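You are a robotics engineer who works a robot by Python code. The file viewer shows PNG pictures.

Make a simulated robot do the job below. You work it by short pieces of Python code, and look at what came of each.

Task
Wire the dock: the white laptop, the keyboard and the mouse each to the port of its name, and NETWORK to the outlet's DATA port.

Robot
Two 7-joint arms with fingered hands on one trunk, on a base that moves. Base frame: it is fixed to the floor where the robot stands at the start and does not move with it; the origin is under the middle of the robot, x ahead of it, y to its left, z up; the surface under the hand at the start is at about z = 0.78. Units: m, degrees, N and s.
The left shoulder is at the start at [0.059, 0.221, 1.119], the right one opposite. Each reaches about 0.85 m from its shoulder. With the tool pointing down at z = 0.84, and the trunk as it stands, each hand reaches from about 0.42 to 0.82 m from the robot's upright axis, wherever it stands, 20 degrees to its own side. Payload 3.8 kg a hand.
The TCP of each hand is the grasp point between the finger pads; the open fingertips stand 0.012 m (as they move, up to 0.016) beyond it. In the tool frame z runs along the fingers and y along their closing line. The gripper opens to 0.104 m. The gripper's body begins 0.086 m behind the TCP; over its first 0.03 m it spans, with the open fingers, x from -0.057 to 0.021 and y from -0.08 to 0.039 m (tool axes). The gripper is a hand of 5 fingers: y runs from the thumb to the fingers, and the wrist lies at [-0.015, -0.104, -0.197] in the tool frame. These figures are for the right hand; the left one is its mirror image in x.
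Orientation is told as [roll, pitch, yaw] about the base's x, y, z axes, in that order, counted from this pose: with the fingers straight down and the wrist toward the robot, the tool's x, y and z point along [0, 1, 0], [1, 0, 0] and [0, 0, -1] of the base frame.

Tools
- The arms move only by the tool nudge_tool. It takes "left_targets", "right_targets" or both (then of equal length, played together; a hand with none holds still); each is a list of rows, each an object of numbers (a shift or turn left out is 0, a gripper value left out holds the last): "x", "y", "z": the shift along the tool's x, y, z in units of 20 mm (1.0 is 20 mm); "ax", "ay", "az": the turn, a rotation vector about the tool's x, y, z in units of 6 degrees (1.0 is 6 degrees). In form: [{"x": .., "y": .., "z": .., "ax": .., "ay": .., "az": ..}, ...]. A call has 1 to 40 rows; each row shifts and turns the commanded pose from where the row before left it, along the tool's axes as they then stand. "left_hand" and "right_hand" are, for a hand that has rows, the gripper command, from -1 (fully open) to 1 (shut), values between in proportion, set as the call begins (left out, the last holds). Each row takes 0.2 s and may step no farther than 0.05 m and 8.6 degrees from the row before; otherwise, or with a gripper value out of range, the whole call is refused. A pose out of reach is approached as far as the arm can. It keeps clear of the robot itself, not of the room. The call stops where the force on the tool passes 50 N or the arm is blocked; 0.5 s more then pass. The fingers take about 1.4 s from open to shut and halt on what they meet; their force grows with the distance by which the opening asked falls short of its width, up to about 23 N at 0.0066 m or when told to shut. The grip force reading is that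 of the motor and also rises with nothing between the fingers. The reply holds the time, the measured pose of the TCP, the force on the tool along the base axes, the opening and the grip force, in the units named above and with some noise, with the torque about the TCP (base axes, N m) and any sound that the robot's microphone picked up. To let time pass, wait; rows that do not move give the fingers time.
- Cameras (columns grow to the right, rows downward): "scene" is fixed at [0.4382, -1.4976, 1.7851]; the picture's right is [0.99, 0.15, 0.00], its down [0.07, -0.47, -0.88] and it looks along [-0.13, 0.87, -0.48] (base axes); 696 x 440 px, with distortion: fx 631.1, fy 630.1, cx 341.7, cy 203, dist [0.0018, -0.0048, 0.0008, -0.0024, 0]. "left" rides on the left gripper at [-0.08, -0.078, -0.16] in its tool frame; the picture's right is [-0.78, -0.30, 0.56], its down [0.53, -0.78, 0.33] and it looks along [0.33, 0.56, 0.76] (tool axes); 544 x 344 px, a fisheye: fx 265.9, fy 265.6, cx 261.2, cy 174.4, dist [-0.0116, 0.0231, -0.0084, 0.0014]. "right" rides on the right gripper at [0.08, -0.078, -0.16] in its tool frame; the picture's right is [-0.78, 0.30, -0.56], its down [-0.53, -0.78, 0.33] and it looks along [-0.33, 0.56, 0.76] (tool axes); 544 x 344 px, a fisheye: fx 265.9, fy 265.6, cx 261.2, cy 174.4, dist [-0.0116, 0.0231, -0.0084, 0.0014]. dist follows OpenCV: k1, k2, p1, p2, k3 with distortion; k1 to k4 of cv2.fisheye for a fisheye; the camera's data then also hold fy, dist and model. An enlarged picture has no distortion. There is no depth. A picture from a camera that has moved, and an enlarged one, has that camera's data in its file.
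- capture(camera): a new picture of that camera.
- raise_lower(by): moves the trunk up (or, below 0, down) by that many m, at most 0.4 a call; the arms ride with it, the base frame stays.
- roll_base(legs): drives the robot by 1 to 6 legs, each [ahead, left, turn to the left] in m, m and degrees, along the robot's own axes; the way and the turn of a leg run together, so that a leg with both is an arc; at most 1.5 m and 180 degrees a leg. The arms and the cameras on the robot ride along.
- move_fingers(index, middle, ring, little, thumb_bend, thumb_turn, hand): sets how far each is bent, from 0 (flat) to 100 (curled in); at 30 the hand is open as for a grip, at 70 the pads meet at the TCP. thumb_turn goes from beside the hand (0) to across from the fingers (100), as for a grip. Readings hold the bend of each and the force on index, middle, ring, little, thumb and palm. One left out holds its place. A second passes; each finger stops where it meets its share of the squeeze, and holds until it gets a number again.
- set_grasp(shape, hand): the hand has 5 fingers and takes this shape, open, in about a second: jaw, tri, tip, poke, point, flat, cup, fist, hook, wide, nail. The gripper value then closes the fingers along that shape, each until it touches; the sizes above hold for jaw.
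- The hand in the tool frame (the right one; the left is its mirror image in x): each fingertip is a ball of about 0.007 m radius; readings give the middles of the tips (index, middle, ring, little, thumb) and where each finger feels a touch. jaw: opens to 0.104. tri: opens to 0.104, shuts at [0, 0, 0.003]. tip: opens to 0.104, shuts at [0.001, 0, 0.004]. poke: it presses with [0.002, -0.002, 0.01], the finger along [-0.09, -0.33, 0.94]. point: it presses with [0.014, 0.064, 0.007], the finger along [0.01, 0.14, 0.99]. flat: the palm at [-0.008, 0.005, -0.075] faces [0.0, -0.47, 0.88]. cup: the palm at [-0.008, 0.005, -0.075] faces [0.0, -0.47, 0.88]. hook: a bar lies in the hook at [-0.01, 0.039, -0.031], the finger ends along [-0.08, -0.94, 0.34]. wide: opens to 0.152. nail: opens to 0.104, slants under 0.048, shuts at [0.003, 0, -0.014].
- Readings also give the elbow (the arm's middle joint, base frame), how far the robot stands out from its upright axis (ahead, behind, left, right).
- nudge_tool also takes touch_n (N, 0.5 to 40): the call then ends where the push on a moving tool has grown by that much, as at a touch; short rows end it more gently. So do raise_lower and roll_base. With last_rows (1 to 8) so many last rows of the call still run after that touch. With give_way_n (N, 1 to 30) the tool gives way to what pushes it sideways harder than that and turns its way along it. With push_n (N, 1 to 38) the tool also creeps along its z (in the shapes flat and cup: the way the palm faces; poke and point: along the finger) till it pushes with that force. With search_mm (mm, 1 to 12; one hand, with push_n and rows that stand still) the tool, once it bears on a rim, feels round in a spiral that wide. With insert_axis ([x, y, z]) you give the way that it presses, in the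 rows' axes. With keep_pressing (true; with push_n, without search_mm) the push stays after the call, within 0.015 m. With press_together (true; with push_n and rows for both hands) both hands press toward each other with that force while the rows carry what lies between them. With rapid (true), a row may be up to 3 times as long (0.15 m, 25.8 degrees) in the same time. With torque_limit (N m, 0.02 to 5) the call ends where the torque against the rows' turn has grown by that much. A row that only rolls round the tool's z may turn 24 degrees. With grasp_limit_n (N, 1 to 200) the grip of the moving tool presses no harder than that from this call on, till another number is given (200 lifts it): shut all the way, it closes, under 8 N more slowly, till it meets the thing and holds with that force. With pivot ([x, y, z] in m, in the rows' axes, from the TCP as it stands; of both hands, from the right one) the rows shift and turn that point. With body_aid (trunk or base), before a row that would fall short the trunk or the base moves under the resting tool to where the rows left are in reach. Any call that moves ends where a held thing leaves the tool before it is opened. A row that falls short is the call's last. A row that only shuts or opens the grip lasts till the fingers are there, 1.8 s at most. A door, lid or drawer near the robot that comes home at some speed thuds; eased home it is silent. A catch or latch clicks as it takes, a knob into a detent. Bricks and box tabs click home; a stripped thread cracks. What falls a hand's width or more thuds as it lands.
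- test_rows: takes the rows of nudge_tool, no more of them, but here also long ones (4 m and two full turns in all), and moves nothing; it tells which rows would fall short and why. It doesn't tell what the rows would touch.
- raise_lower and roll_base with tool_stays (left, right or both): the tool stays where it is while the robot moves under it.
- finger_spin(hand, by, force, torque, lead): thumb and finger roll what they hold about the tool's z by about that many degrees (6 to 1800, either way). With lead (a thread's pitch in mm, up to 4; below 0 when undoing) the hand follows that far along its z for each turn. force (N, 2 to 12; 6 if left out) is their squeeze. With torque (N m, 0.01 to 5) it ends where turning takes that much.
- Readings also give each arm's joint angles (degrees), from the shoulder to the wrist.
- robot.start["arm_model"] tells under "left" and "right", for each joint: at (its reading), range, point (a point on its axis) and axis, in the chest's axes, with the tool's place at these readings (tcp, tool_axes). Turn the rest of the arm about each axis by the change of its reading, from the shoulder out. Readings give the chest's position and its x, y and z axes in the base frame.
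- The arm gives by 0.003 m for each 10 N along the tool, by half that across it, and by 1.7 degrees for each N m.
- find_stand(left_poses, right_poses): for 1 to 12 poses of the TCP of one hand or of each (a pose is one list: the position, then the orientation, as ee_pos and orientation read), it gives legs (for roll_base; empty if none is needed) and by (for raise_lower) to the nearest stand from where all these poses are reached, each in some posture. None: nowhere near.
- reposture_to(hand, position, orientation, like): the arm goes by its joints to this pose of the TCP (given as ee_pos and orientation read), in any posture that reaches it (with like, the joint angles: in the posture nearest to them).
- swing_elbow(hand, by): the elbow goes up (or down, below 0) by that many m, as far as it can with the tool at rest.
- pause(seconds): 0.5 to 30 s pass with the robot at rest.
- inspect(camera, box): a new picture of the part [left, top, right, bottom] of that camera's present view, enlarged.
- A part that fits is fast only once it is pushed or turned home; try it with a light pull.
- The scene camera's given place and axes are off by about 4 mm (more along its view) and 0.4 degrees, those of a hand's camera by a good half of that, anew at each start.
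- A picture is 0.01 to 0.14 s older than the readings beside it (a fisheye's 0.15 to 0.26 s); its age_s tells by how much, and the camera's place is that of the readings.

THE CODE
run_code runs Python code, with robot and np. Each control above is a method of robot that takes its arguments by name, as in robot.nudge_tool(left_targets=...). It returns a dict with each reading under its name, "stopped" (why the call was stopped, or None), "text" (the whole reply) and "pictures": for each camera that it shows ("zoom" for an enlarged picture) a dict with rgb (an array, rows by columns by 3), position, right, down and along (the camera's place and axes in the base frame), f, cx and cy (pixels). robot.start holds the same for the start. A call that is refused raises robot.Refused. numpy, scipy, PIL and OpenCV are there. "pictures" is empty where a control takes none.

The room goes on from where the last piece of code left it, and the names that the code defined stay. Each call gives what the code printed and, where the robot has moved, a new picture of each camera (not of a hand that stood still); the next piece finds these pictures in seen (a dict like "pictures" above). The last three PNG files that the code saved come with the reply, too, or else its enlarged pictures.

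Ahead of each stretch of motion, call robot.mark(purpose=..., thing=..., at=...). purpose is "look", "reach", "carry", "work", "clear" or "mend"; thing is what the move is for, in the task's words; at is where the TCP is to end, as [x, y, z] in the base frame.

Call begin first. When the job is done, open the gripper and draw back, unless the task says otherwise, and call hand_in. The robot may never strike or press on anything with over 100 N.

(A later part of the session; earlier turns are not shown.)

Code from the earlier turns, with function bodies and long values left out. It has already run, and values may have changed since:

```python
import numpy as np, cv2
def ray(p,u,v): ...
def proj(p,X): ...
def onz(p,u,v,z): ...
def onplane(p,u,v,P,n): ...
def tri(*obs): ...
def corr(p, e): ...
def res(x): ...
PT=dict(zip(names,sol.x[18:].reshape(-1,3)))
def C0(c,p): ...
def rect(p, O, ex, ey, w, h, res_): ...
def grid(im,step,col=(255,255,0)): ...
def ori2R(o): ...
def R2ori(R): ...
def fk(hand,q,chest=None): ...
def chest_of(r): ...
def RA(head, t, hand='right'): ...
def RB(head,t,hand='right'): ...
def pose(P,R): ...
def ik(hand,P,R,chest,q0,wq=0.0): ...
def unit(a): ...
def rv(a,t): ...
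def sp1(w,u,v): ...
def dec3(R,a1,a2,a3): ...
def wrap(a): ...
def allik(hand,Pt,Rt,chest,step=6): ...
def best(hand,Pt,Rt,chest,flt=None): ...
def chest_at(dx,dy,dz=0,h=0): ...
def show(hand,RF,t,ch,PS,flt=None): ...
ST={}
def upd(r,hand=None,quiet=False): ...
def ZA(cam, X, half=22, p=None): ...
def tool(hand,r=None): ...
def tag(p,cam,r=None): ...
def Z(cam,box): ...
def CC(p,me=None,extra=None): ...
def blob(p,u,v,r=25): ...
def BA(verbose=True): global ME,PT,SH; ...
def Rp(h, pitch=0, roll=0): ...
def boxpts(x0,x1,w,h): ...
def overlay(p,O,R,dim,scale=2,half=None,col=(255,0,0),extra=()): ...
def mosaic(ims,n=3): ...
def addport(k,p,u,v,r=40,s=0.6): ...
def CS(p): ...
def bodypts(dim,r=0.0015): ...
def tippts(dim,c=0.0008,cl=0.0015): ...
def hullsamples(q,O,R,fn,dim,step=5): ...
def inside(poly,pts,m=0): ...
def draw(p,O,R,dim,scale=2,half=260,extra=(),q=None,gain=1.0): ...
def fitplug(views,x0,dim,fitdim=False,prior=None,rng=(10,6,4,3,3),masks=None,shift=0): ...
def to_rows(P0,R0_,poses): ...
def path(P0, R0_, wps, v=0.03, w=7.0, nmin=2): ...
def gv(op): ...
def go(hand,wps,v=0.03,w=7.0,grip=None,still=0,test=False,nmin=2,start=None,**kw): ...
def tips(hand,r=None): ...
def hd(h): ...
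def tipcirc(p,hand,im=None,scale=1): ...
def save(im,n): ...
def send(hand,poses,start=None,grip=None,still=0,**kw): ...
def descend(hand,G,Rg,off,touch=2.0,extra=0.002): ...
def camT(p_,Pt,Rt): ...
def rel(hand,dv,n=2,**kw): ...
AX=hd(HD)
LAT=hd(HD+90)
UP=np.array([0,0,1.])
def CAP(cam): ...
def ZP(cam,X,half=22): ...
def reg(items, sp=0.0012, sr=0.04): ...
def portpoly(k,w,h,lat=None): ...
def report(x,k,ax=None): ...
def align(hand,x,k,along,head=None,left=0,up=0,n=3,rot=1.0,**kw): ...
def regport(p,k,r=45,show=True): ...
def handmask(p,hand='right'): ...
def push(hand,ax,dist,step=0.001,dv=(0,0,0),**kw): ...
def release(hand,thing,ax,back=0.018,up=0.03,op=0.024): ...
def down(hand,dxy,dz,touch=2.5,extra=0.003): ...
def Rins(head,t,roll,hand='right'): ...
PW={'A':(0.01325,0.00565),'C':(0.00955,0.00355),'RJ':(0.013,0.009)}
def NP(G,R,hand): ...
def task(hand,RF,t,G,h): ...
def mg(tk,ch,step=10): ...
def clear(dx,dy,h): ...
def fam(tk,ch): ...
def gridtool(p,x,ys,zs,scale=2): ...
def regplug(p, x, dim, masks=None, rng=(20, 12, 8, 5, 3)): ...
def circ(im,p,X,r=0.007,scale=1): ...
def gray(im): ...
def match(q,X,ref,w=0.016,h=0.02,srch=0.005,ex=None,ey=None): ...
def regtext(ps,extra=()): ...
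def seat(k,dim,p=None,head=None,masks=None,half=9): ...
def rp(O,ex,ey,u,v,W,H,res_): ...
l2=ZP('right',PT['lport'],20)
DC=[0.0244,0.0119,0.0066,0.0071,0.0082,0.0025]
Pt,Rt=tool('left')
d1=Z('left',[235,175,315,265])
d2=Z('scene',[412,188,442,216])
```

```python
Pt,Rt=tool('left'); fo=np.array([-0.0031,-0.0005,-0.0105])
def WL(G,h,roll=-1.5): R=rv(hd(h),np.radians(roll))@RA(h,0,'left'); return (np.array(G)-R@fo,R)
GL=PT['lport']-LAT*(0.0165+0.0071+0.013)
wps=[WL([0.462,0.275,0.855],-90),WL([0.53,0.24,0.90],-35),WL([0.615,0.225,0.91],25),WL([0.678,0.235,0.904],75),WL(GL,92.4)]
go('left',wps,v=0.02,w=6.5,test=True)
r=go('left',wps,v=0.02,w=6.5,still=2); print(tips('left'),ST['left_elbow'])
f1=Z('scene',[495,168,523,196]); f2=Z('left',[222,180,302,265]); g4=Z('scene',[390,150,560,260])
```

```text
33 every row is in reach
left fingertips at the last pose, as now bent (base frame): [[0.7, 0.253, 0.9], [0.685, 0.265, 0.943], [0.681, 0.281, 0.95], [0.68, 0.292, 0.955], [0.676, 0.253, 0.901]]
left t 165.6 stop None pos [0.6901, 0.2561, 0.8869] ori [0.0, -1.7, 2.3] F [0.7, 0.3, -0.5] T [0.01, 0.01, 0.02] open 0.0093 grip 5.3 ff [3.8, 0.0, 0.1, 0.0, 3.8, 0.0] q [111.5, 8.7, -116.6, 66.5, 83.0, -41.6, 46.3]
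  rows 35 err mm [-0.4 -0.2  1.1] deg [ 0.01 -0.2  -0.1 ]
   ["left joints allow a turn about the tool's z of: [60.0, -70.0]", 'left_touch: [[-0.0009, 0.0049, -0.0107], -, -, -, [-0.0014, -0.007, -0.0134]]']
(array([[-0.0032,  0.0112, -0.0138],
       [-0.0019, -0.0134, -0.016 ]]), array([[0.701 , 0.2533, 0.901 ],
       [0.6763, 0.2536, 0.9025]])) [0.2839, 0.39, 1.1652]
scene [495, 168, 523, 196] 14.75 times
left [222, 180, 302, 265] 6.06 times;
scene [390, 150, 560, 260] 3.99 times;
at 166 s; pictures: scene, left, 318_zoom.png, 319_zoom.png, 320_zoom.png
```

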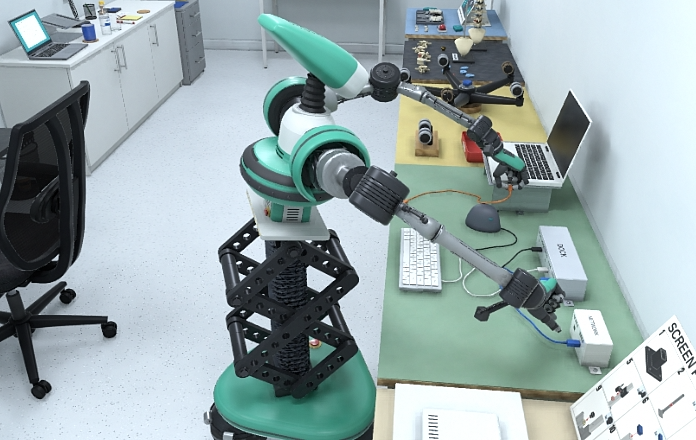

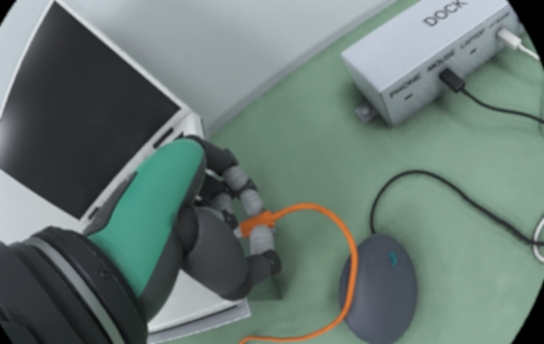

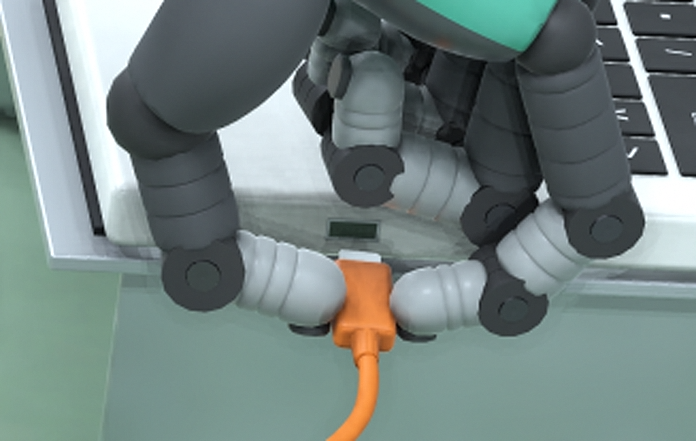

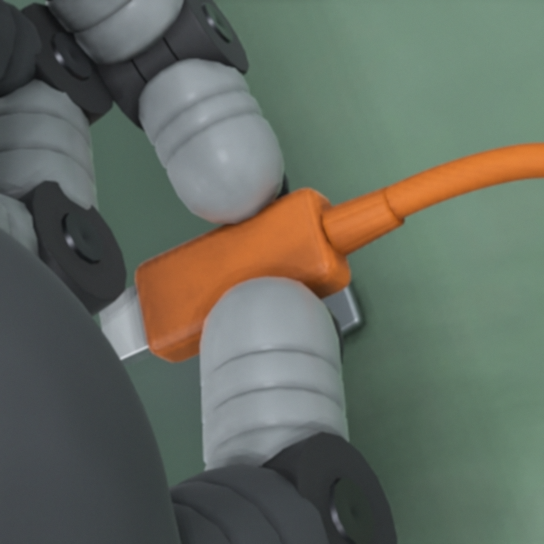

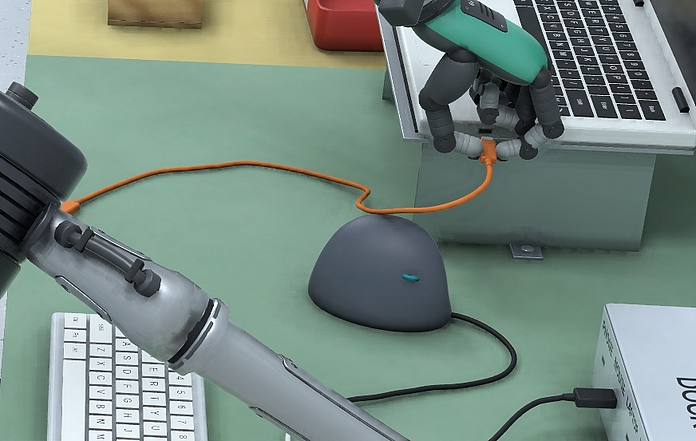

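```python
f3=Z('right',[322,0,362,5]); f4=Z('left',[385,35,490,115]); f5=Z('left',[215,265,290,340])
print(f3['shot'],l2['shot'],f3['position']-l2['position'])
save(mosaic([f3['rgb'],f4['rgb'],f5['rgb']]),'a.png')
print(proj(CC(f4),[PT['PHONE'],PT['LAPTOP']]),proj(CC(f2),PT['lscrew']))
```

```text
right [322, 0, 362, 5] 7.63 times;
left [385, 35, 490, 115] 2.48 times;
left [215, 265, 290, 340] 5.47 times;
('right', np.float64(0.579), np.float64(-0.431), np.float64(0.947)) ('right', np.float64(0.578), np.float64(-0.431), np.float64(0.947)) [ 0.0004  0.     -0.0001]
[[ 85.6636 391.7162]
 [413.7473 174.6036]] [[292.3456 283.3485]]
at 166 s; pictures: v056_a.png
```

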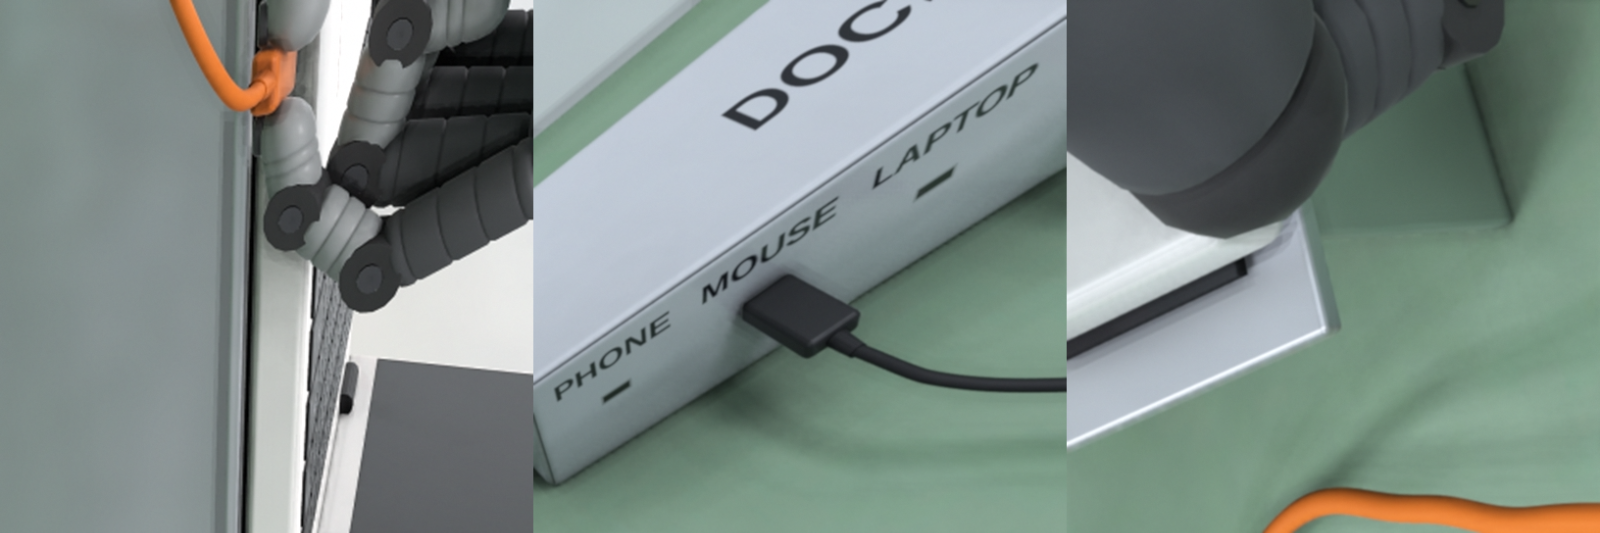

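```python
def imshift(a,b,box):
    x0,y0,x1_,y1=box; A=gray(a)[y0:y1,x0:x1_]; B=gray(b)[y0:y1,x0:x1_]; return cv2.phaseCorrelate(A,B,cv2.createHanningWindow(A.shape[::-1],cv2.CV_32F))
def regright(f3):
    s,c=imshift(l2['rgb'],f3['rgb'],(230,335,544,544)); print('right shift',np.round(s,2),round(c,2))
    reg([(f3,PT['lport'],299.07+s[0],40.85+s[1])])
regright(f3)
reg([regport(f4,'PHONE',22),regport(f4,'LAPTOP',28)])
print(blob(f1,352,229,28),proj(CC(f1),PT['lport']))
ms=[[(200,280),(335,262),(350,290),(338,322),(200,330)],[(388,285),(500,250),(500,340),(392,325)]]
ml=[[(130,50),(290,50),(292,195),(240,228),(160,200)],[(195,320),(235,275),(300,278),(345,330),(345,544),(195,544)],[(0,180),(130,180),(128,295),(100,315),(125,365),(0,365)]]
mr=[[(255,0),(340,0),(335,48),(270,50)],[(262,112),(290,98),(320,110),(330,200),(262,200)]]
x1=fitplug([f1,f2,f3],np.r_[PT['lport']-LAT*0.0205,92.4,0,0],DC,False,masks=[ms,ml,mr],rng=(14,10,6,4,3),prior=[.003,.003,.003,10,10,10]); report(x1,'lport',LAT)
ex=[portpoly('lport',*PW['C'],lat=AX)]
save(mosaic([draw(p_,x1[:3],Rp(*x1[3:6]),DC,s_,260,ex) for p_,s_ in ((f1,4),(f2,2),(f3,4))]),'ov.png')
```

```text
right shift [-3.46  5.9 ] 0.89
reg [ 0.59 -0.12 -0.48] [-0.01  0.   -0.01] [-0.   0.1]
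PHONE pred 85 391 seen 84.5 399.2
LAPTOP pred 413 174 seen 409.3 186.3
reg [ 0.77 -1.1   2.49] [-0.02 -0.01  0.  ] [-0.1  0.5 -0.  -0.8]
(np.float64(352.75925809721025), np.float64(230.40839831828268)) [[352.0523 229.3193]]
fit [0.6883 0.2699 0.8965] [89.   7.2  2.6] [24.4 11.9  6.6  7.1  8.2  2.5] med px 0.28 n 126 shift [[-0.0, -0.0], [-0.0, -0.0], [-0.0, -0.0]]
tip rel port: along -12.8 left 0.4 up 1.1 | heading -3.4 pitch 7.2 roll 2.6
at 166 s; pictures: v057_ov.png
```

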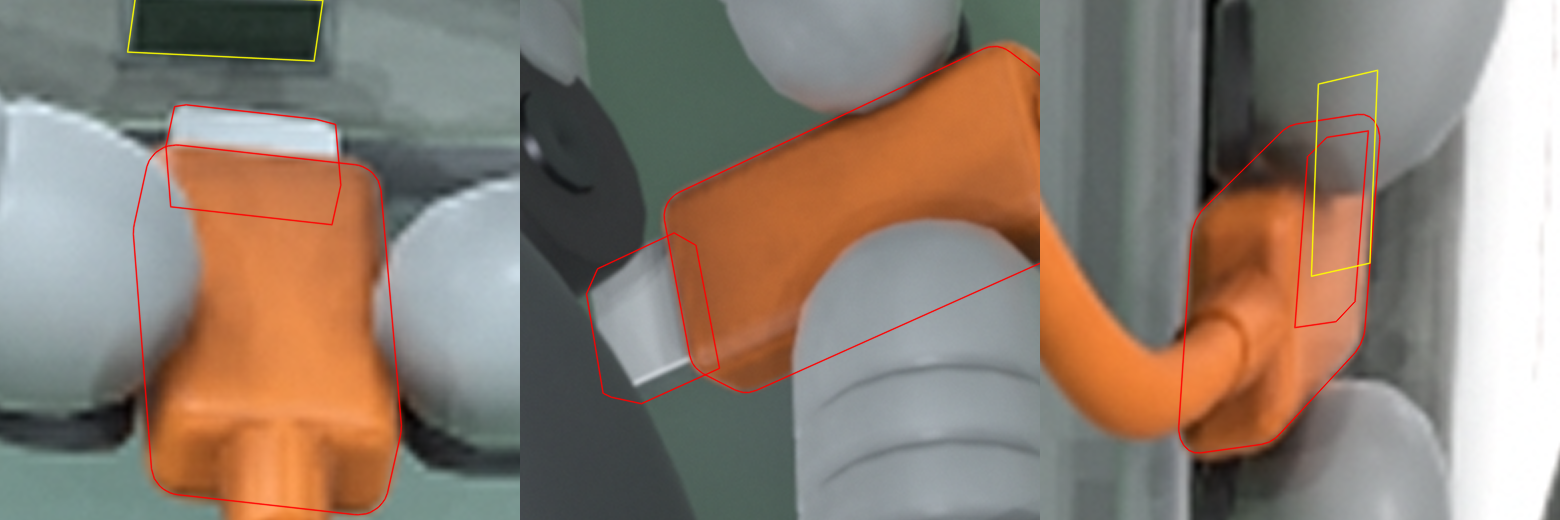

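```python
xg=align('left',x1,'lport',-0.003,head=92.4,rot=0.9); print(xg)
def look_lap():
    global f1,f2,f3,f4
    f1=Z('scene',[495,168,523,196]); f2=Z('left',[222,180,302,265]); f3=Z('right',[322,0,362,5]); f4=Z('left',[390,25,500,115])
    regright(f3)
look_lap(); reg([regport(f4,'PHONE',22),regport(f4,'LAPTOP',28)])
save(mosaic([f1['rgb'],f2['rgb'],f3['rgb']]),'a.png')
```

```text
left t 166.6 stop None pos [0.6916, 0.2656, 0.8877] ori [-6.4, -3.5, 5.5] F [-0.3, 0.7, 0.1] T [-0.02, 0.0, -0.01] open 0.0093 grip 4.4 ff [3.7, 0.0, 0.0, 0.0, 3.8, 0.0] q [110.4, 12.9, -115.2, 68.7, 82.5, -37.7, 50.0]
  rows 5 err mm [-0.   0.6 -0.6] deg [ 0.2   0.16 -0.02]
   ['left_mean force: [0.21, -0.27, 0.07]', 'left_touch: [[-0.0007, 0.0043, -0.0111], -, -, -, [-0.0023, -0.0073, -0.0131]]']
[ 0.6887  0.2796  0.8962 92.0737  0.7275  0.2373]
scene [495, 168, 523, 196] 14.75 times
left [222, 180, 302, 265] 6.06 times;
right [322, 0, 362, 5] 7.63 times;
left [390, 25, 500, 115] 2.15 times;
right shift [-4.9   7.18] 0.93
reg [ 0.41 -0.07 -0.17] [-0.   -0.   -0.01] [-0.  0.]
PHONE pred 91 458 seen 95.1 459.7
LAPTOP pred 369 317 seen 375.0 319.0
reg [1.17 0.94 0.31] [ 0.   -0.01  0.01] [ 0.1  0.4 -0.3 -0.5]
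at 167 s; pictures: scene, left, v058_a.png
```

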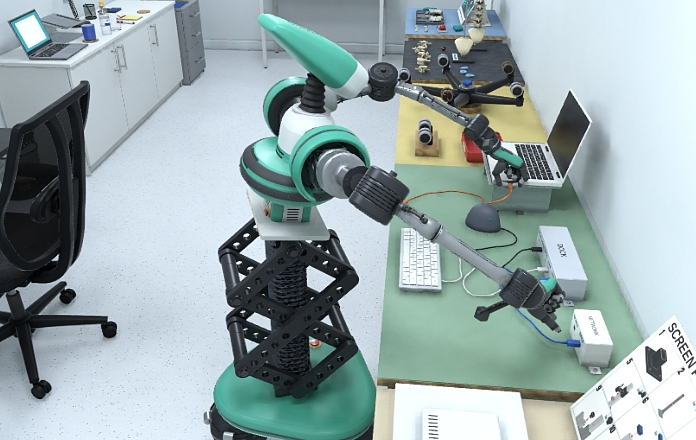

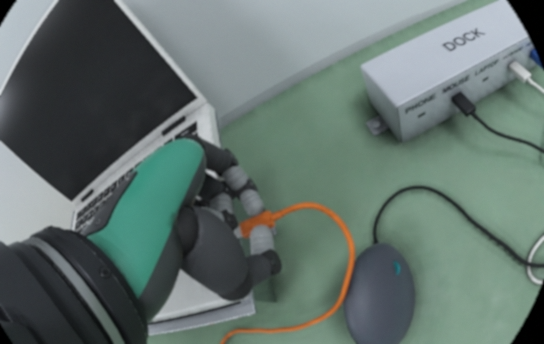

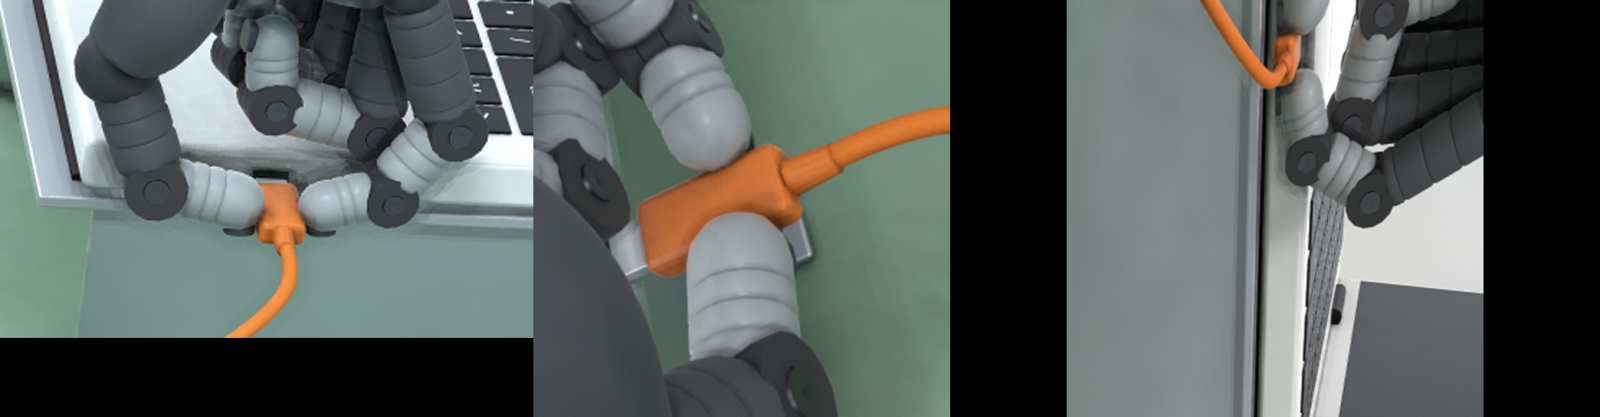

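```python
ms=[[(200,240),(335,228),(350,262),(338,296),(200,300)],[(388,255),(500,220),(500,310),(394,300)],[(322,212),(385,212),(385,229),(322,229)]]
mr=[[(255,0),(340,0),(340,45),(275,47)],[(275,108),(300,88),(330,100),(340,200),(275,200)]]
x1=fitplug([f1,f2,f3],xg,DC,False,masks=[ms,ml,mr],rng=(8,6,4,3),prior=[.003,.003,.003,10,10,10]); report(x1,'lport',LAT)
save(mosaic([draw(p_,x1[:3],Rp(*x1[3:6]),DC,s_,260,ex) for p_,s_ in ((f1,4),(f2,2),(f3,4))]),'ov.png')
```

```text
fit [0.6883 0.2805 0.8966] [92.7  2.4  2.9] [24.4 11.9  6.6  7.1  8.2  2.5] med px 0.33 n 110 shift [[-0.0, 0.0], [-0.0, -0.0], [0.0, 0.0]]
tip rel port: along -2.2 left 0.4 up 0.6 | heading 0.3 pitch 2.4 roll 2.9
at 167 s; pictures: v059_ov.png
```

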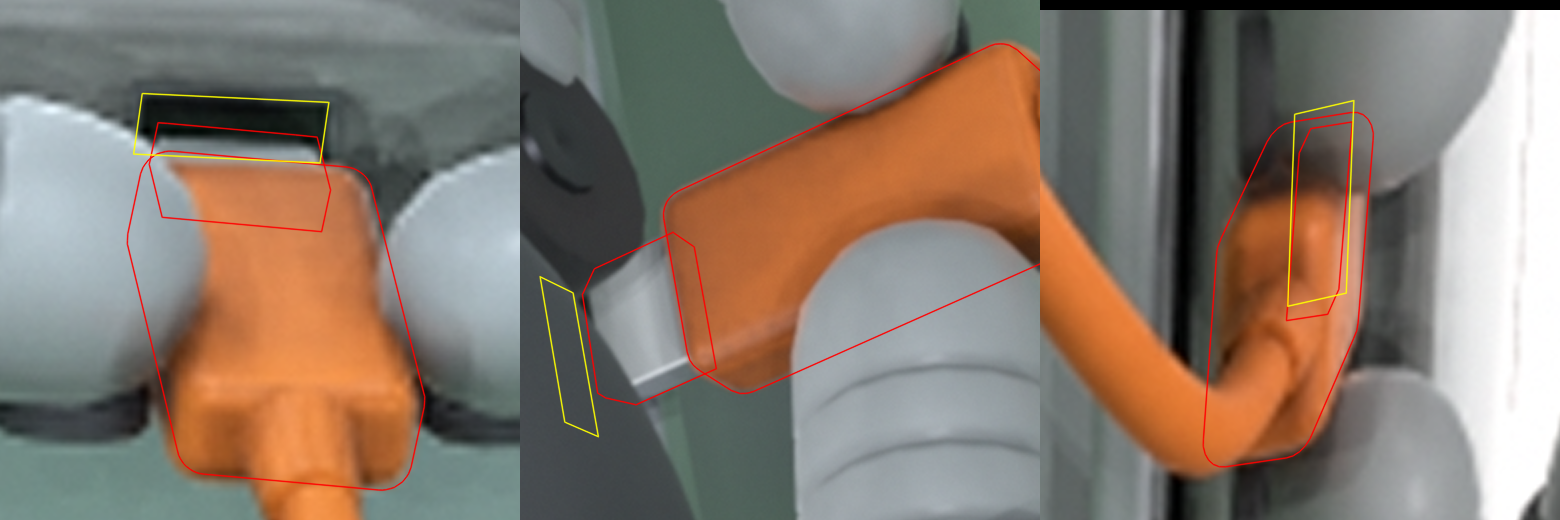

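```python
x2=fitplug([f1,f2,f3],np.r_[x1[:3]-UP*0.0004,92.4,0.5,0.5],DC,False,masks=[ms[:2],ml,mr],rng=(3,2,2),prior=[.003,.003,.003,10,10,10],shift=1.0); report(x2,'lport',LAT)
save(mosaic([draw(p_,x2[:3],Rp(*x2[3:6]),DC,s_,260,ex) for p_,s_ in ((f1,4),(f2,2),(f3,4))]),'ov.png')
d=(x2[:3]+Rp(*x2[3:6])@[DC[3],0,0])-PT['lport']
if abs(d@AX)<0.0007 and abs(d[2])<0.0007:
    robot.mark(purpose='work',thing='laptop cable plug',at=(tool('left')[0]+LAT*0.010).tolist())
    r=push('left',LAT,0.009,0.001,dv=-AX*(d@AX)*0.7-UP*d[2]*0.7,touch_n=3,still=1)
    look_lap(); save(mosaic([f1['rgb'],f2['rgb'],f3['rgb']]),'a.png')
```

```text
fit [0.6884 0.2804 0.8965] [92.4  1.6  1.4] [24.4 11.9  6.6  7.1  8.2  2.5] med px 0.31 n 118 shift [[-0.8, 1.1], [-0.2, -0.2], [0.3, 0.1]]
tip rel port: along -2.2 left 0.4 up 0.3 | heading -0.0 pitch 1.6 roll 1.4
left t 168.9 stop stopped in row 9 (left hand): the force on the tool changed by as much as was asked; the commanded pose now lies on the row's line, as far along as the tool got pos [0.6905, 0.2714, 0.8863] ori [-6.4, -3.5, 5.6] F [0.2, 0.1, -0.1] T [0.01, 0.0, -0.05] open 0.0083 grip 4.7 ff [4.8, 0.1, 0.0, 0.0, 4.2, 0.1] q [110.1, 13.4, -115.0, 68.5, 82.6, -37.6, 49.2]
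  rows 10 err mm [-1.  -3.2 -1.2] deg [-0.  -0.   0.1]
   ["stopped in row 9 (left hand): the force on the tool changed by as much as was asked; the commanded pose now lies on the row's line, as far along as the tool got", 'left_touch: [[-0.0007, 0.005, -0.0102], -, -, -, [-0.0029, -0.0085, -0.0115]]']
  moved 5.8 tips [-0.0026, 0.01, -0.0141] [-0.0041, -0.0131, -0.0151]
scene [495, 168, 523, 196] 14.75 times
left [222, 180, 302, 265] 6.06 times;
right [322, 0, 362, 5] 7.63 times;
left [390, 25, 500, 115] 2.15 times;
right shift [-4.75  7.22] 0.91
reg [ 0.47 -0.08 -0.18] [-0.   -0.   -0.01] [-0.  0.]
at 169 s; pictures: scene, left, v060_ov.png, v061_a.png
```

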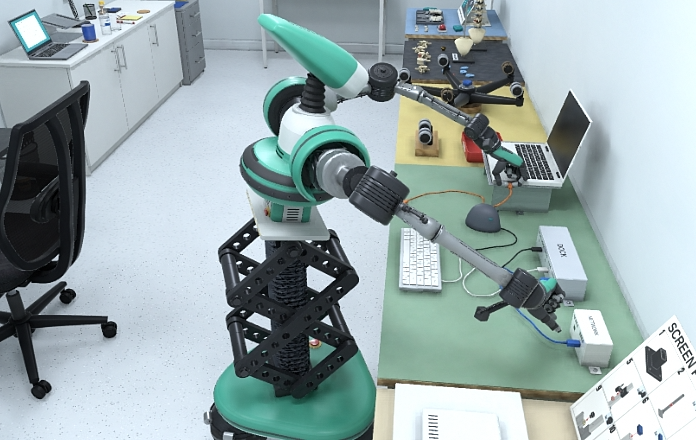

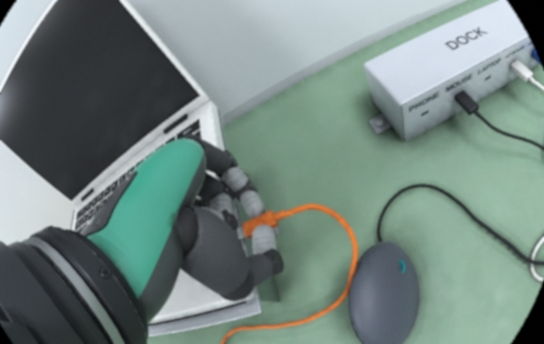

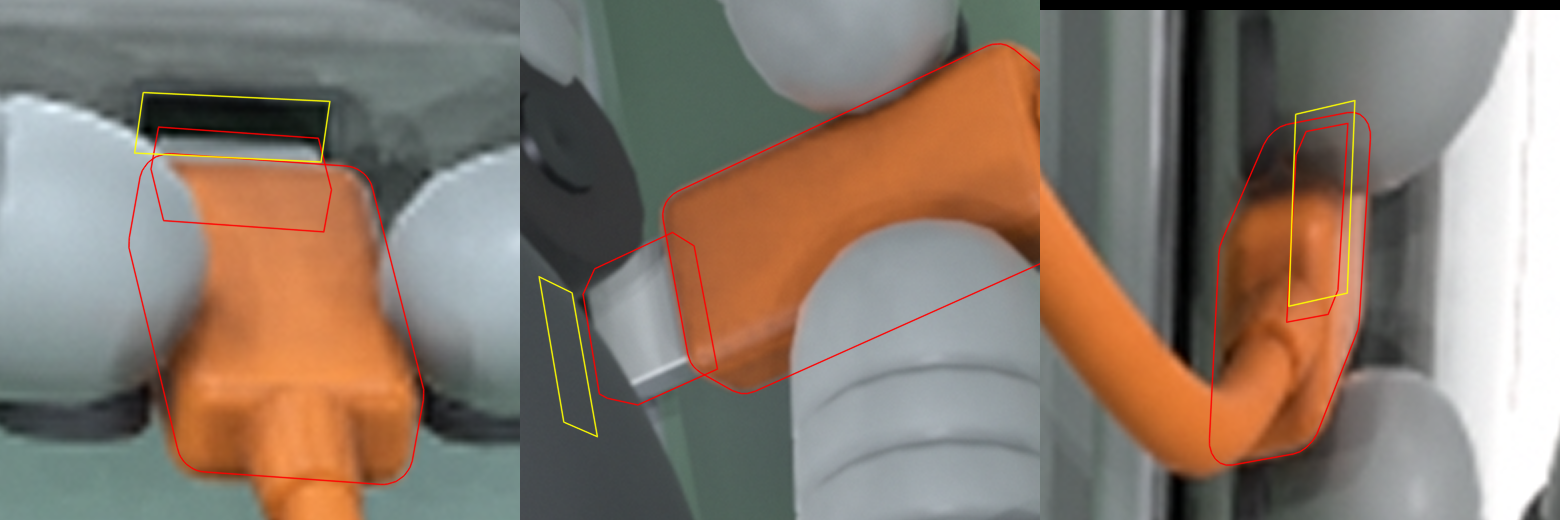

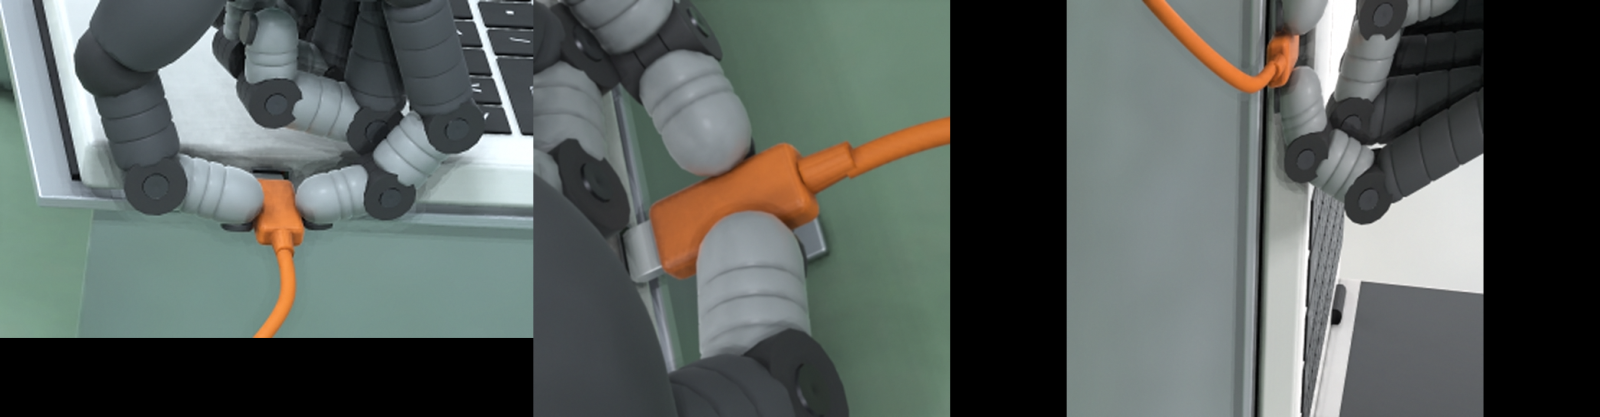

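```python
reg([regport(f4,'PHONE',22),regport(f4,'LAPTOP',28)])
ms=[[(200,240),(330,225),(347,258),(336,292),(200,300)],[(384,250),(500,215),(500,305),(392,295)]]
ml=[[(130,50),(290,50),(292,200),(245,235),(160,205)],[(208,325),(250,272),(315,275),(362,330),(362,544),(208,544)],[(0,180),(125,180),(125,295),(112,315),(135,375),(0,375)]]
x1=fitplug([f1,f2,f3],np.r_[x2[:3]+LAT*0.002-UP*0.0005,92.4,3,1],DC,False,masks=[ms,ml,mr],rng=(10,6,4,3),prior=[.003,.003,.003,10,10,10],shift=1.0); report(x1,'lport',LAT)
save(mosaic([draw(p_,x1[:3],Rp(*x1[3:6]),DC,s_,260,ex) for p_,s_ in ((f1,4),(f2,2),(f3,4))]),'ov.png')
f6=Z('left',[228,215,262,249]); save(mosaic([f6['rgb'],cv2.resize(f1['rgb'][200:336,290:426],None,fx=4,fy=4,interpolation=cv2.INTER_CUBIC)]),'z.png')
```

```text
PHONE pred 106 448 seen 106.4 454.4
LAPTOP pred 392 302 seen 389.0 312.3
reg [ 0.81 -0.61  2.83] [-0.02 -0.01 -0.  ] [-0.6  0.4  0.4 -0.7]
fit [0.6874 0.2831 0.8959] [94.4  4.6  0.5] [24.4 11.9  6.6  7.1  8.2  2.5] med px 0.38 n 128 shift [[-0.2, 0.1], [-0.1, -0.1], [-0.1, 0.1]]
tip rel port: along 0.5 left 1.4 up 0.2 | heading 2.0 pitch 4.6 roll 0.5
left [228, 215, 262, 249] 7.63 times;
at 169 s; pictures: v062_ov.png, v063_z.png
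```

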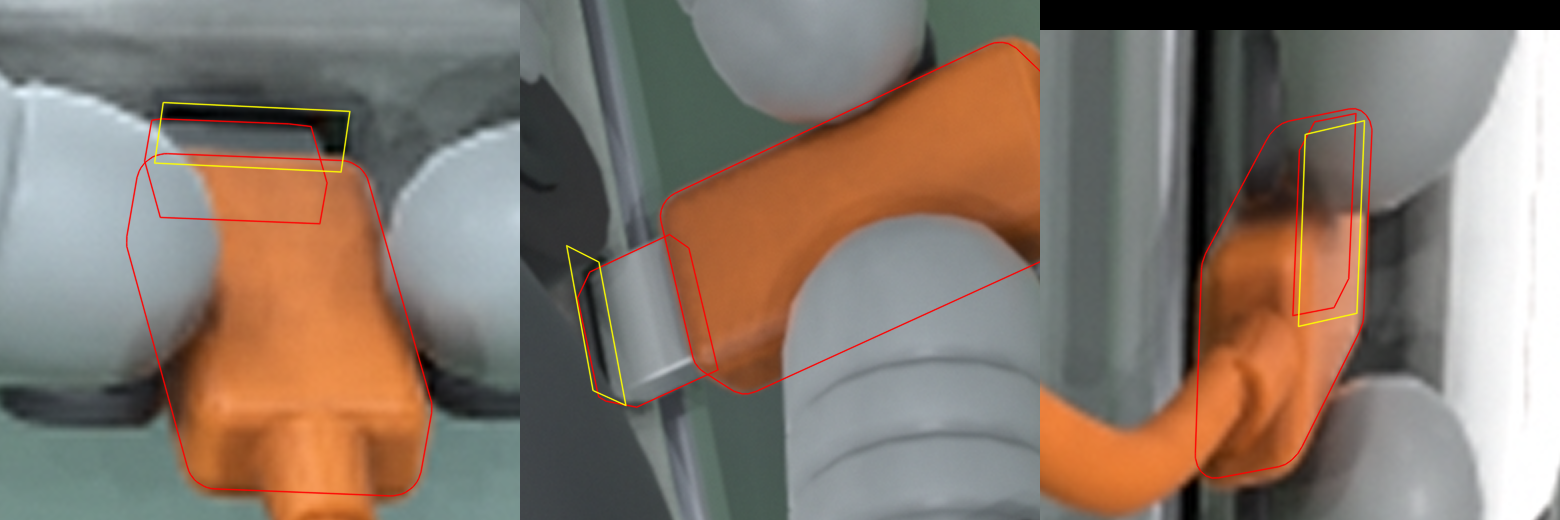

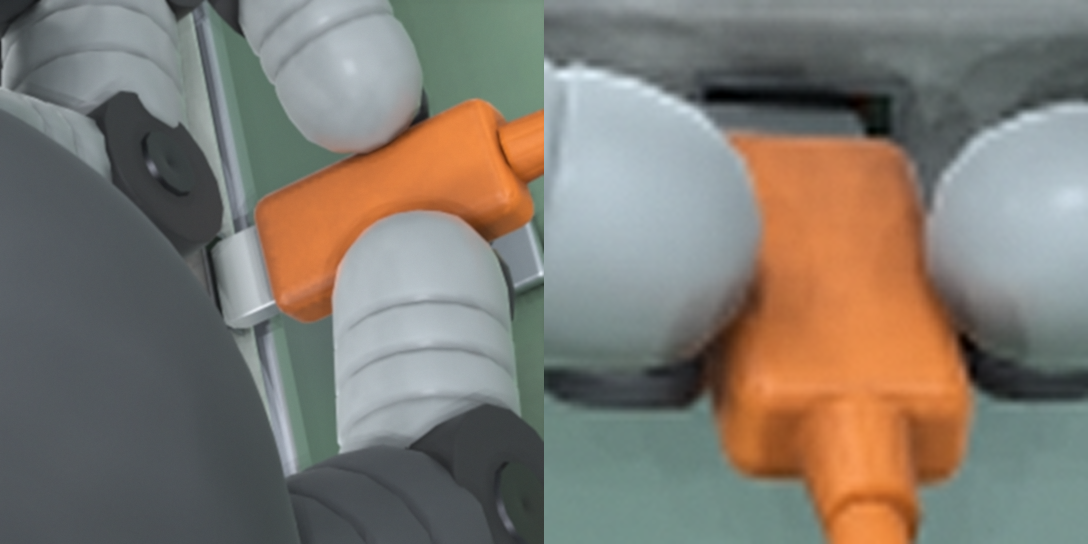

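```python
robot.mark(purpose='mend',thing='laptop cable plug',at=(tool('left')[0]+AX*0.0015).tolist())
xg=align('left',x1,'lport',0.0,head=92.4,left=-0.0002,rot=0.75,n=2)
look_lap(); reg([regport(f4,'PHONE',22),regport(f4,'LAPTOP',28)])
ms=[[(200,235),(335,220),(352,252),(341,286),(200,295)],[(388,245),(500,210),(500,300),(396,290)]]
x1=fitplug([f1,f2,f3],xg,DC,False,masks=[ms,ml,mr],rng=(8,6,4,3),prior=[.003,.003,.003,10,10,10],shift=1.0); report(x1,'lport',LAT)
save(mosaic([draw(p_,x1[:3],Rp(*x1[3:6]),DC,s_,260,ex) for p_,s_ in ((f1,4),(f2,2),(f3,4))]),'ov.png')
f6=Z('left',[228,215,262,249]); save(mosaic([f6['rgb'],cv2.resize(f1['rgb'][200:336,290:426],None,fx=4,fy=4,interpolation=cv2.INTER_CUBIC)]),'z.png')
```

```text
left t 169.8 stop None pos [0.693, 0.2706, 0.8867] ori [-9.7, -3.6, 4.5] F [-0.5, 0.2, -0.4] T [-0.02, 0.04, 0.05] open 0.0077 grip 5.5 ff [3.6, 0.1, 0.0, 0.0, 4.2, 0.0] q [108.4, 15.0, -112.7, 67.8, 85.8, -35.9, 44.7]
  rows 4 err mm [ 1.3  0.3 -0.6] deg [0.12 0.17 0.2 ]
   ['left_mean force: [-0.48, -0.17, -0.99]', 'left_touch: [[-0.0012, 0.0038, -0.0096], -, -, -, [-0.0013, -0.0083, -0.0112]]']
scene [495, 168, 523, 196] 14.75 times
left [222, 180, 302, 265] 6.06 times;
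right [322, 0, 362, 5] 7.63 times;
left [390, 25, 500, 115] 2.15 times;
right shift [-4.94  7.32] 0.94
reg [ 0.45 -0.09 -0.31] [-0.    0.   -0.01] [-0.  0.]
PHONE pred 84 473 seen 84.2 475.3
LAPTOP pred 339 349 seen 337.5 352.2
reg [ 0.12 -0.32  1.03] [-0.01 -0.   -0.  ] [-0.3  0.1  0.2 -0.2]
fit [0.6874 0.2833 0.8959] [95.8  3.7 -1.8] [24.4 11.9  6.6  7.1  8.2  2.5] med px 0.33 n 132 shift [[0.1, 0.2], [-0.0, 0.2], [0.2, 0.2]]
tip rel port: along 0.7 left 1.6 up -0.0 | heading 3.4 pitch 3.7 roll -1.8
left [228, 215, 262, 249] 7.63 times;
at 170 s; pictures: scene, left, v064_ov.png, v065_z.png
```

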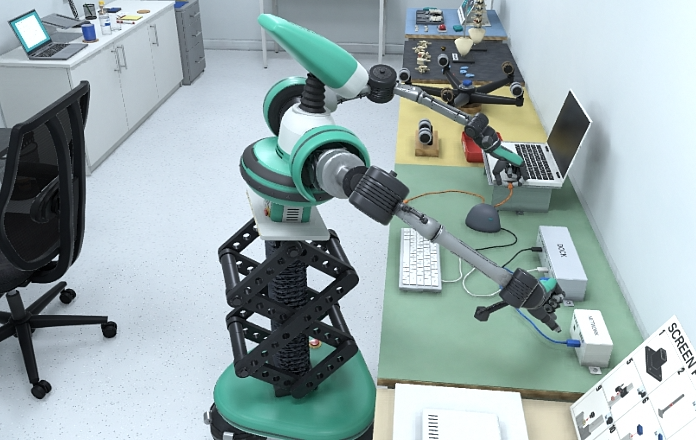

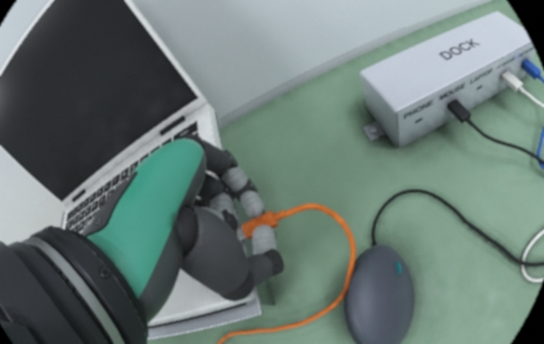

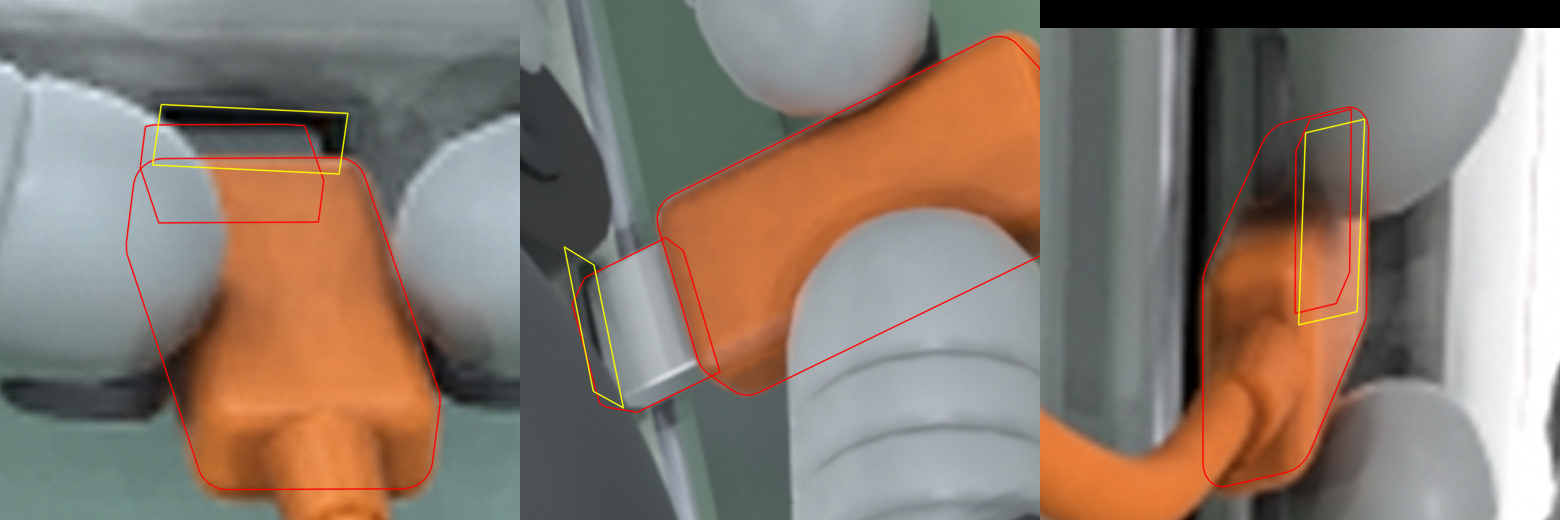

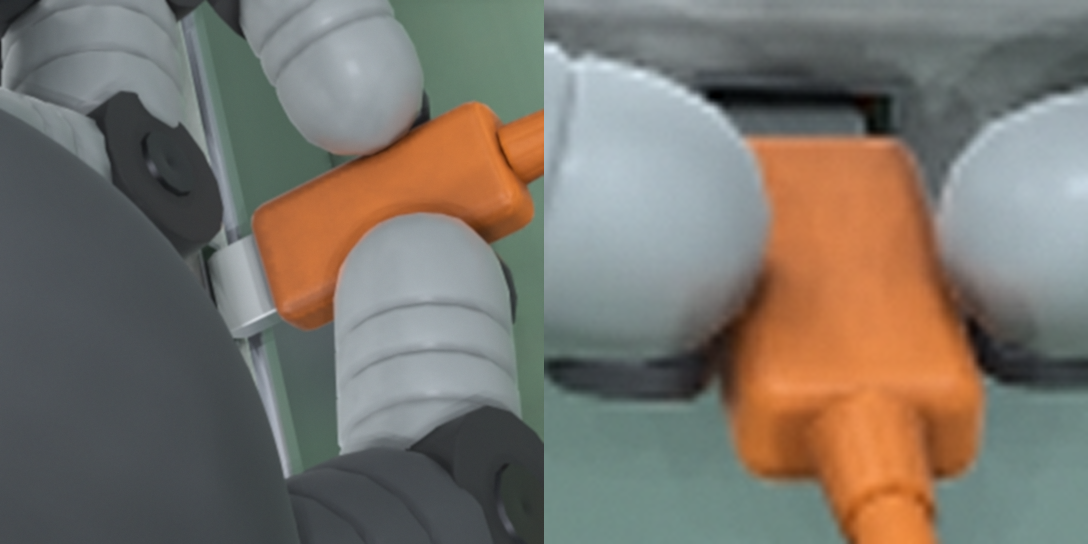

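```python
Rh=Rp(*x1[3:6])
for nm,a_,b_ in (('index',(349,84),(423,257)),('thumb',(418,296),(309,252.5))):
    X,e=tri((CS(f6),*a_),(CS(f1),*b_)); print(nm,(Rh.T@(X-x1[:3])*1000).round(1),e)
save(cv2.resize(f3['rgb'][0:200,230:430],None,fx=4,fy=4,interpolation=cv2.INTER_CUBIC),'r.png')
```

```text
index [-14.2 -11.7   5.4] [0.2, 0.2]
thumb [-14.2  11.5   6.7] [0.0, 0.0]
at 170 s; pictures: v066_r.png
```

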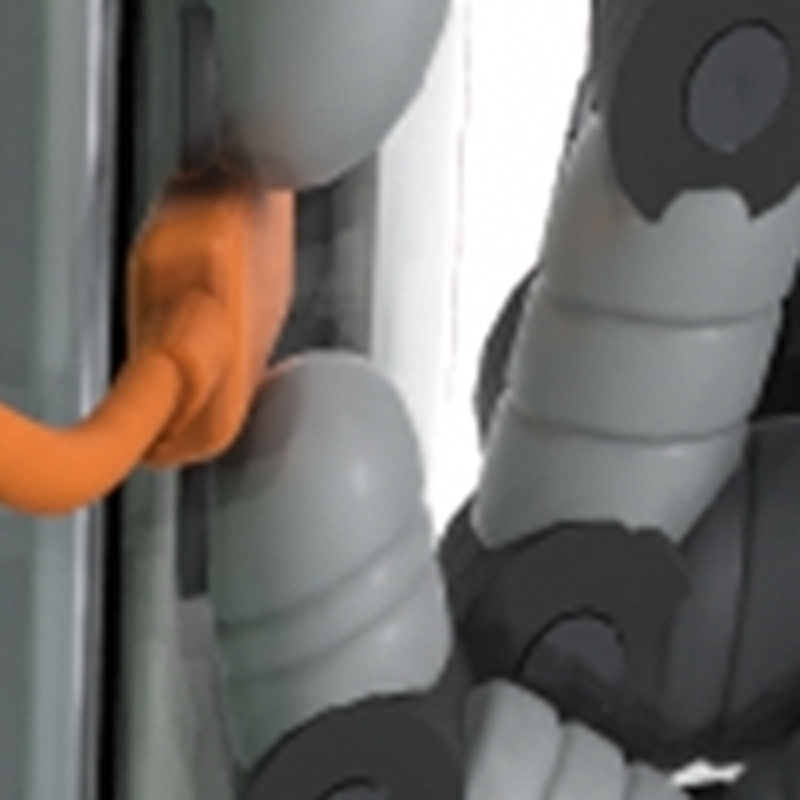

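```python
r=push('left',-LAT,0.0028,0.001,still=2)
look_lap(); reg([regport(f4,'PHONE',22),regport(f4,'LAPTOP',28)])
ms=[[(200,238),(337,224),(355,256),(344,292),(200,300)],[(390,250),(500,215),(500,305),(398,296)]]
x1=fitplug([f1,f2,f3],np.r_[x1[:3]-LAT*0.002,x1[3:6]],DC,False,masks=[ms,ml,mr],rng=(10,6,4,3),prior=[.003,.003,.003,10,10,10],shift=1.0); report(x1,'lport',LAT)
save(mosaic([draw(p_,x1[:3],Rp(*x1[3:6]),DC,s_,260,ex) for p_,s_ in ((f1,4),(f2,2),(f3,4))]),'ov.png')
def zz_():
    global f6
    f6=Z('left',[228,215,262,249]); save(mosaic([f6['rgb'],cv2.resize(f1['rgb'][200:336,290:426],None,fx=4,fy=4,interpolation=cv2.INTER_CUBIC),cv2.resize(f3['rgb'][0:136,230:366],None,fx=4,fy=4,interpolation=cv2.INTER_CUBIC)]),'z.png')
zz_()
```

```text
left t 171.1 stop None pos [0.693, 0.2669, 0.8872] ori [-9.7, -3.6, 4.5] F [-0.5, -0.3, 0.2] T [-0.04, 0.01, 0.0] open 0.0075 grip 4.7 ff [3.7, 0.0, 0.0, 0.1, 3.9, 0.0] q [108.2, 14.6, -112.7, 67.5, 85.6, -35.9, 44.9]
  rows 5 err mm [-0.1 -0.9  0.5] deg [0. 0. 0.]
   ['left_mean force: [-0.26, -0.12, -0.44]', 'left_touch: [[0.0001, 0.0045, -0.0082], -, -, -, [-0.0007, -0.0077, -0.0098]]']
  moved 3.7 tips [-0.0044, 0.0084, -0.0145] [-0.0019, -0.0138, -0.0148]
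scene [495, 168, 523, 196] 14.75 times
left [222, 180, 302, 265] 6.06 times;
right [322, 0, 362, 5] 7.63 times;
left [390, 25, 500, 115] 2.15 times;
right shift [-4.91  7.29] 0.94
reg [ 0.41 -0.08 -0.21] [-0.    0.   -0.01] [-0.  0.]
PHONE pred 76 475 seen 81.3 477.1
LAPTOP pred 330 352 seen 335.2 353.8
reg [0.94 1.43 1.06] [ 0.   -0.01  0.  ] [-0.8  0.1  0.3 -0.2]
fit [0.6879 0.282  0.8952] [95.1  9.5 -1.9] [24.4 11.9  6.6  7.1  8.2  2.5] med px 0.37 n 155 shift [[1.7, -0.3], [0.2, 1.3], [0.1, 0.5]]
tip rel port: along -0.6 left 1.0 up 0.1 | heading 2.7 pitch 9.5 roll -1.9
left [228, 215, 262, 249] 7.63 times;
at 171 s; pictures: scene, v067_ov.png, v068_z.png
```

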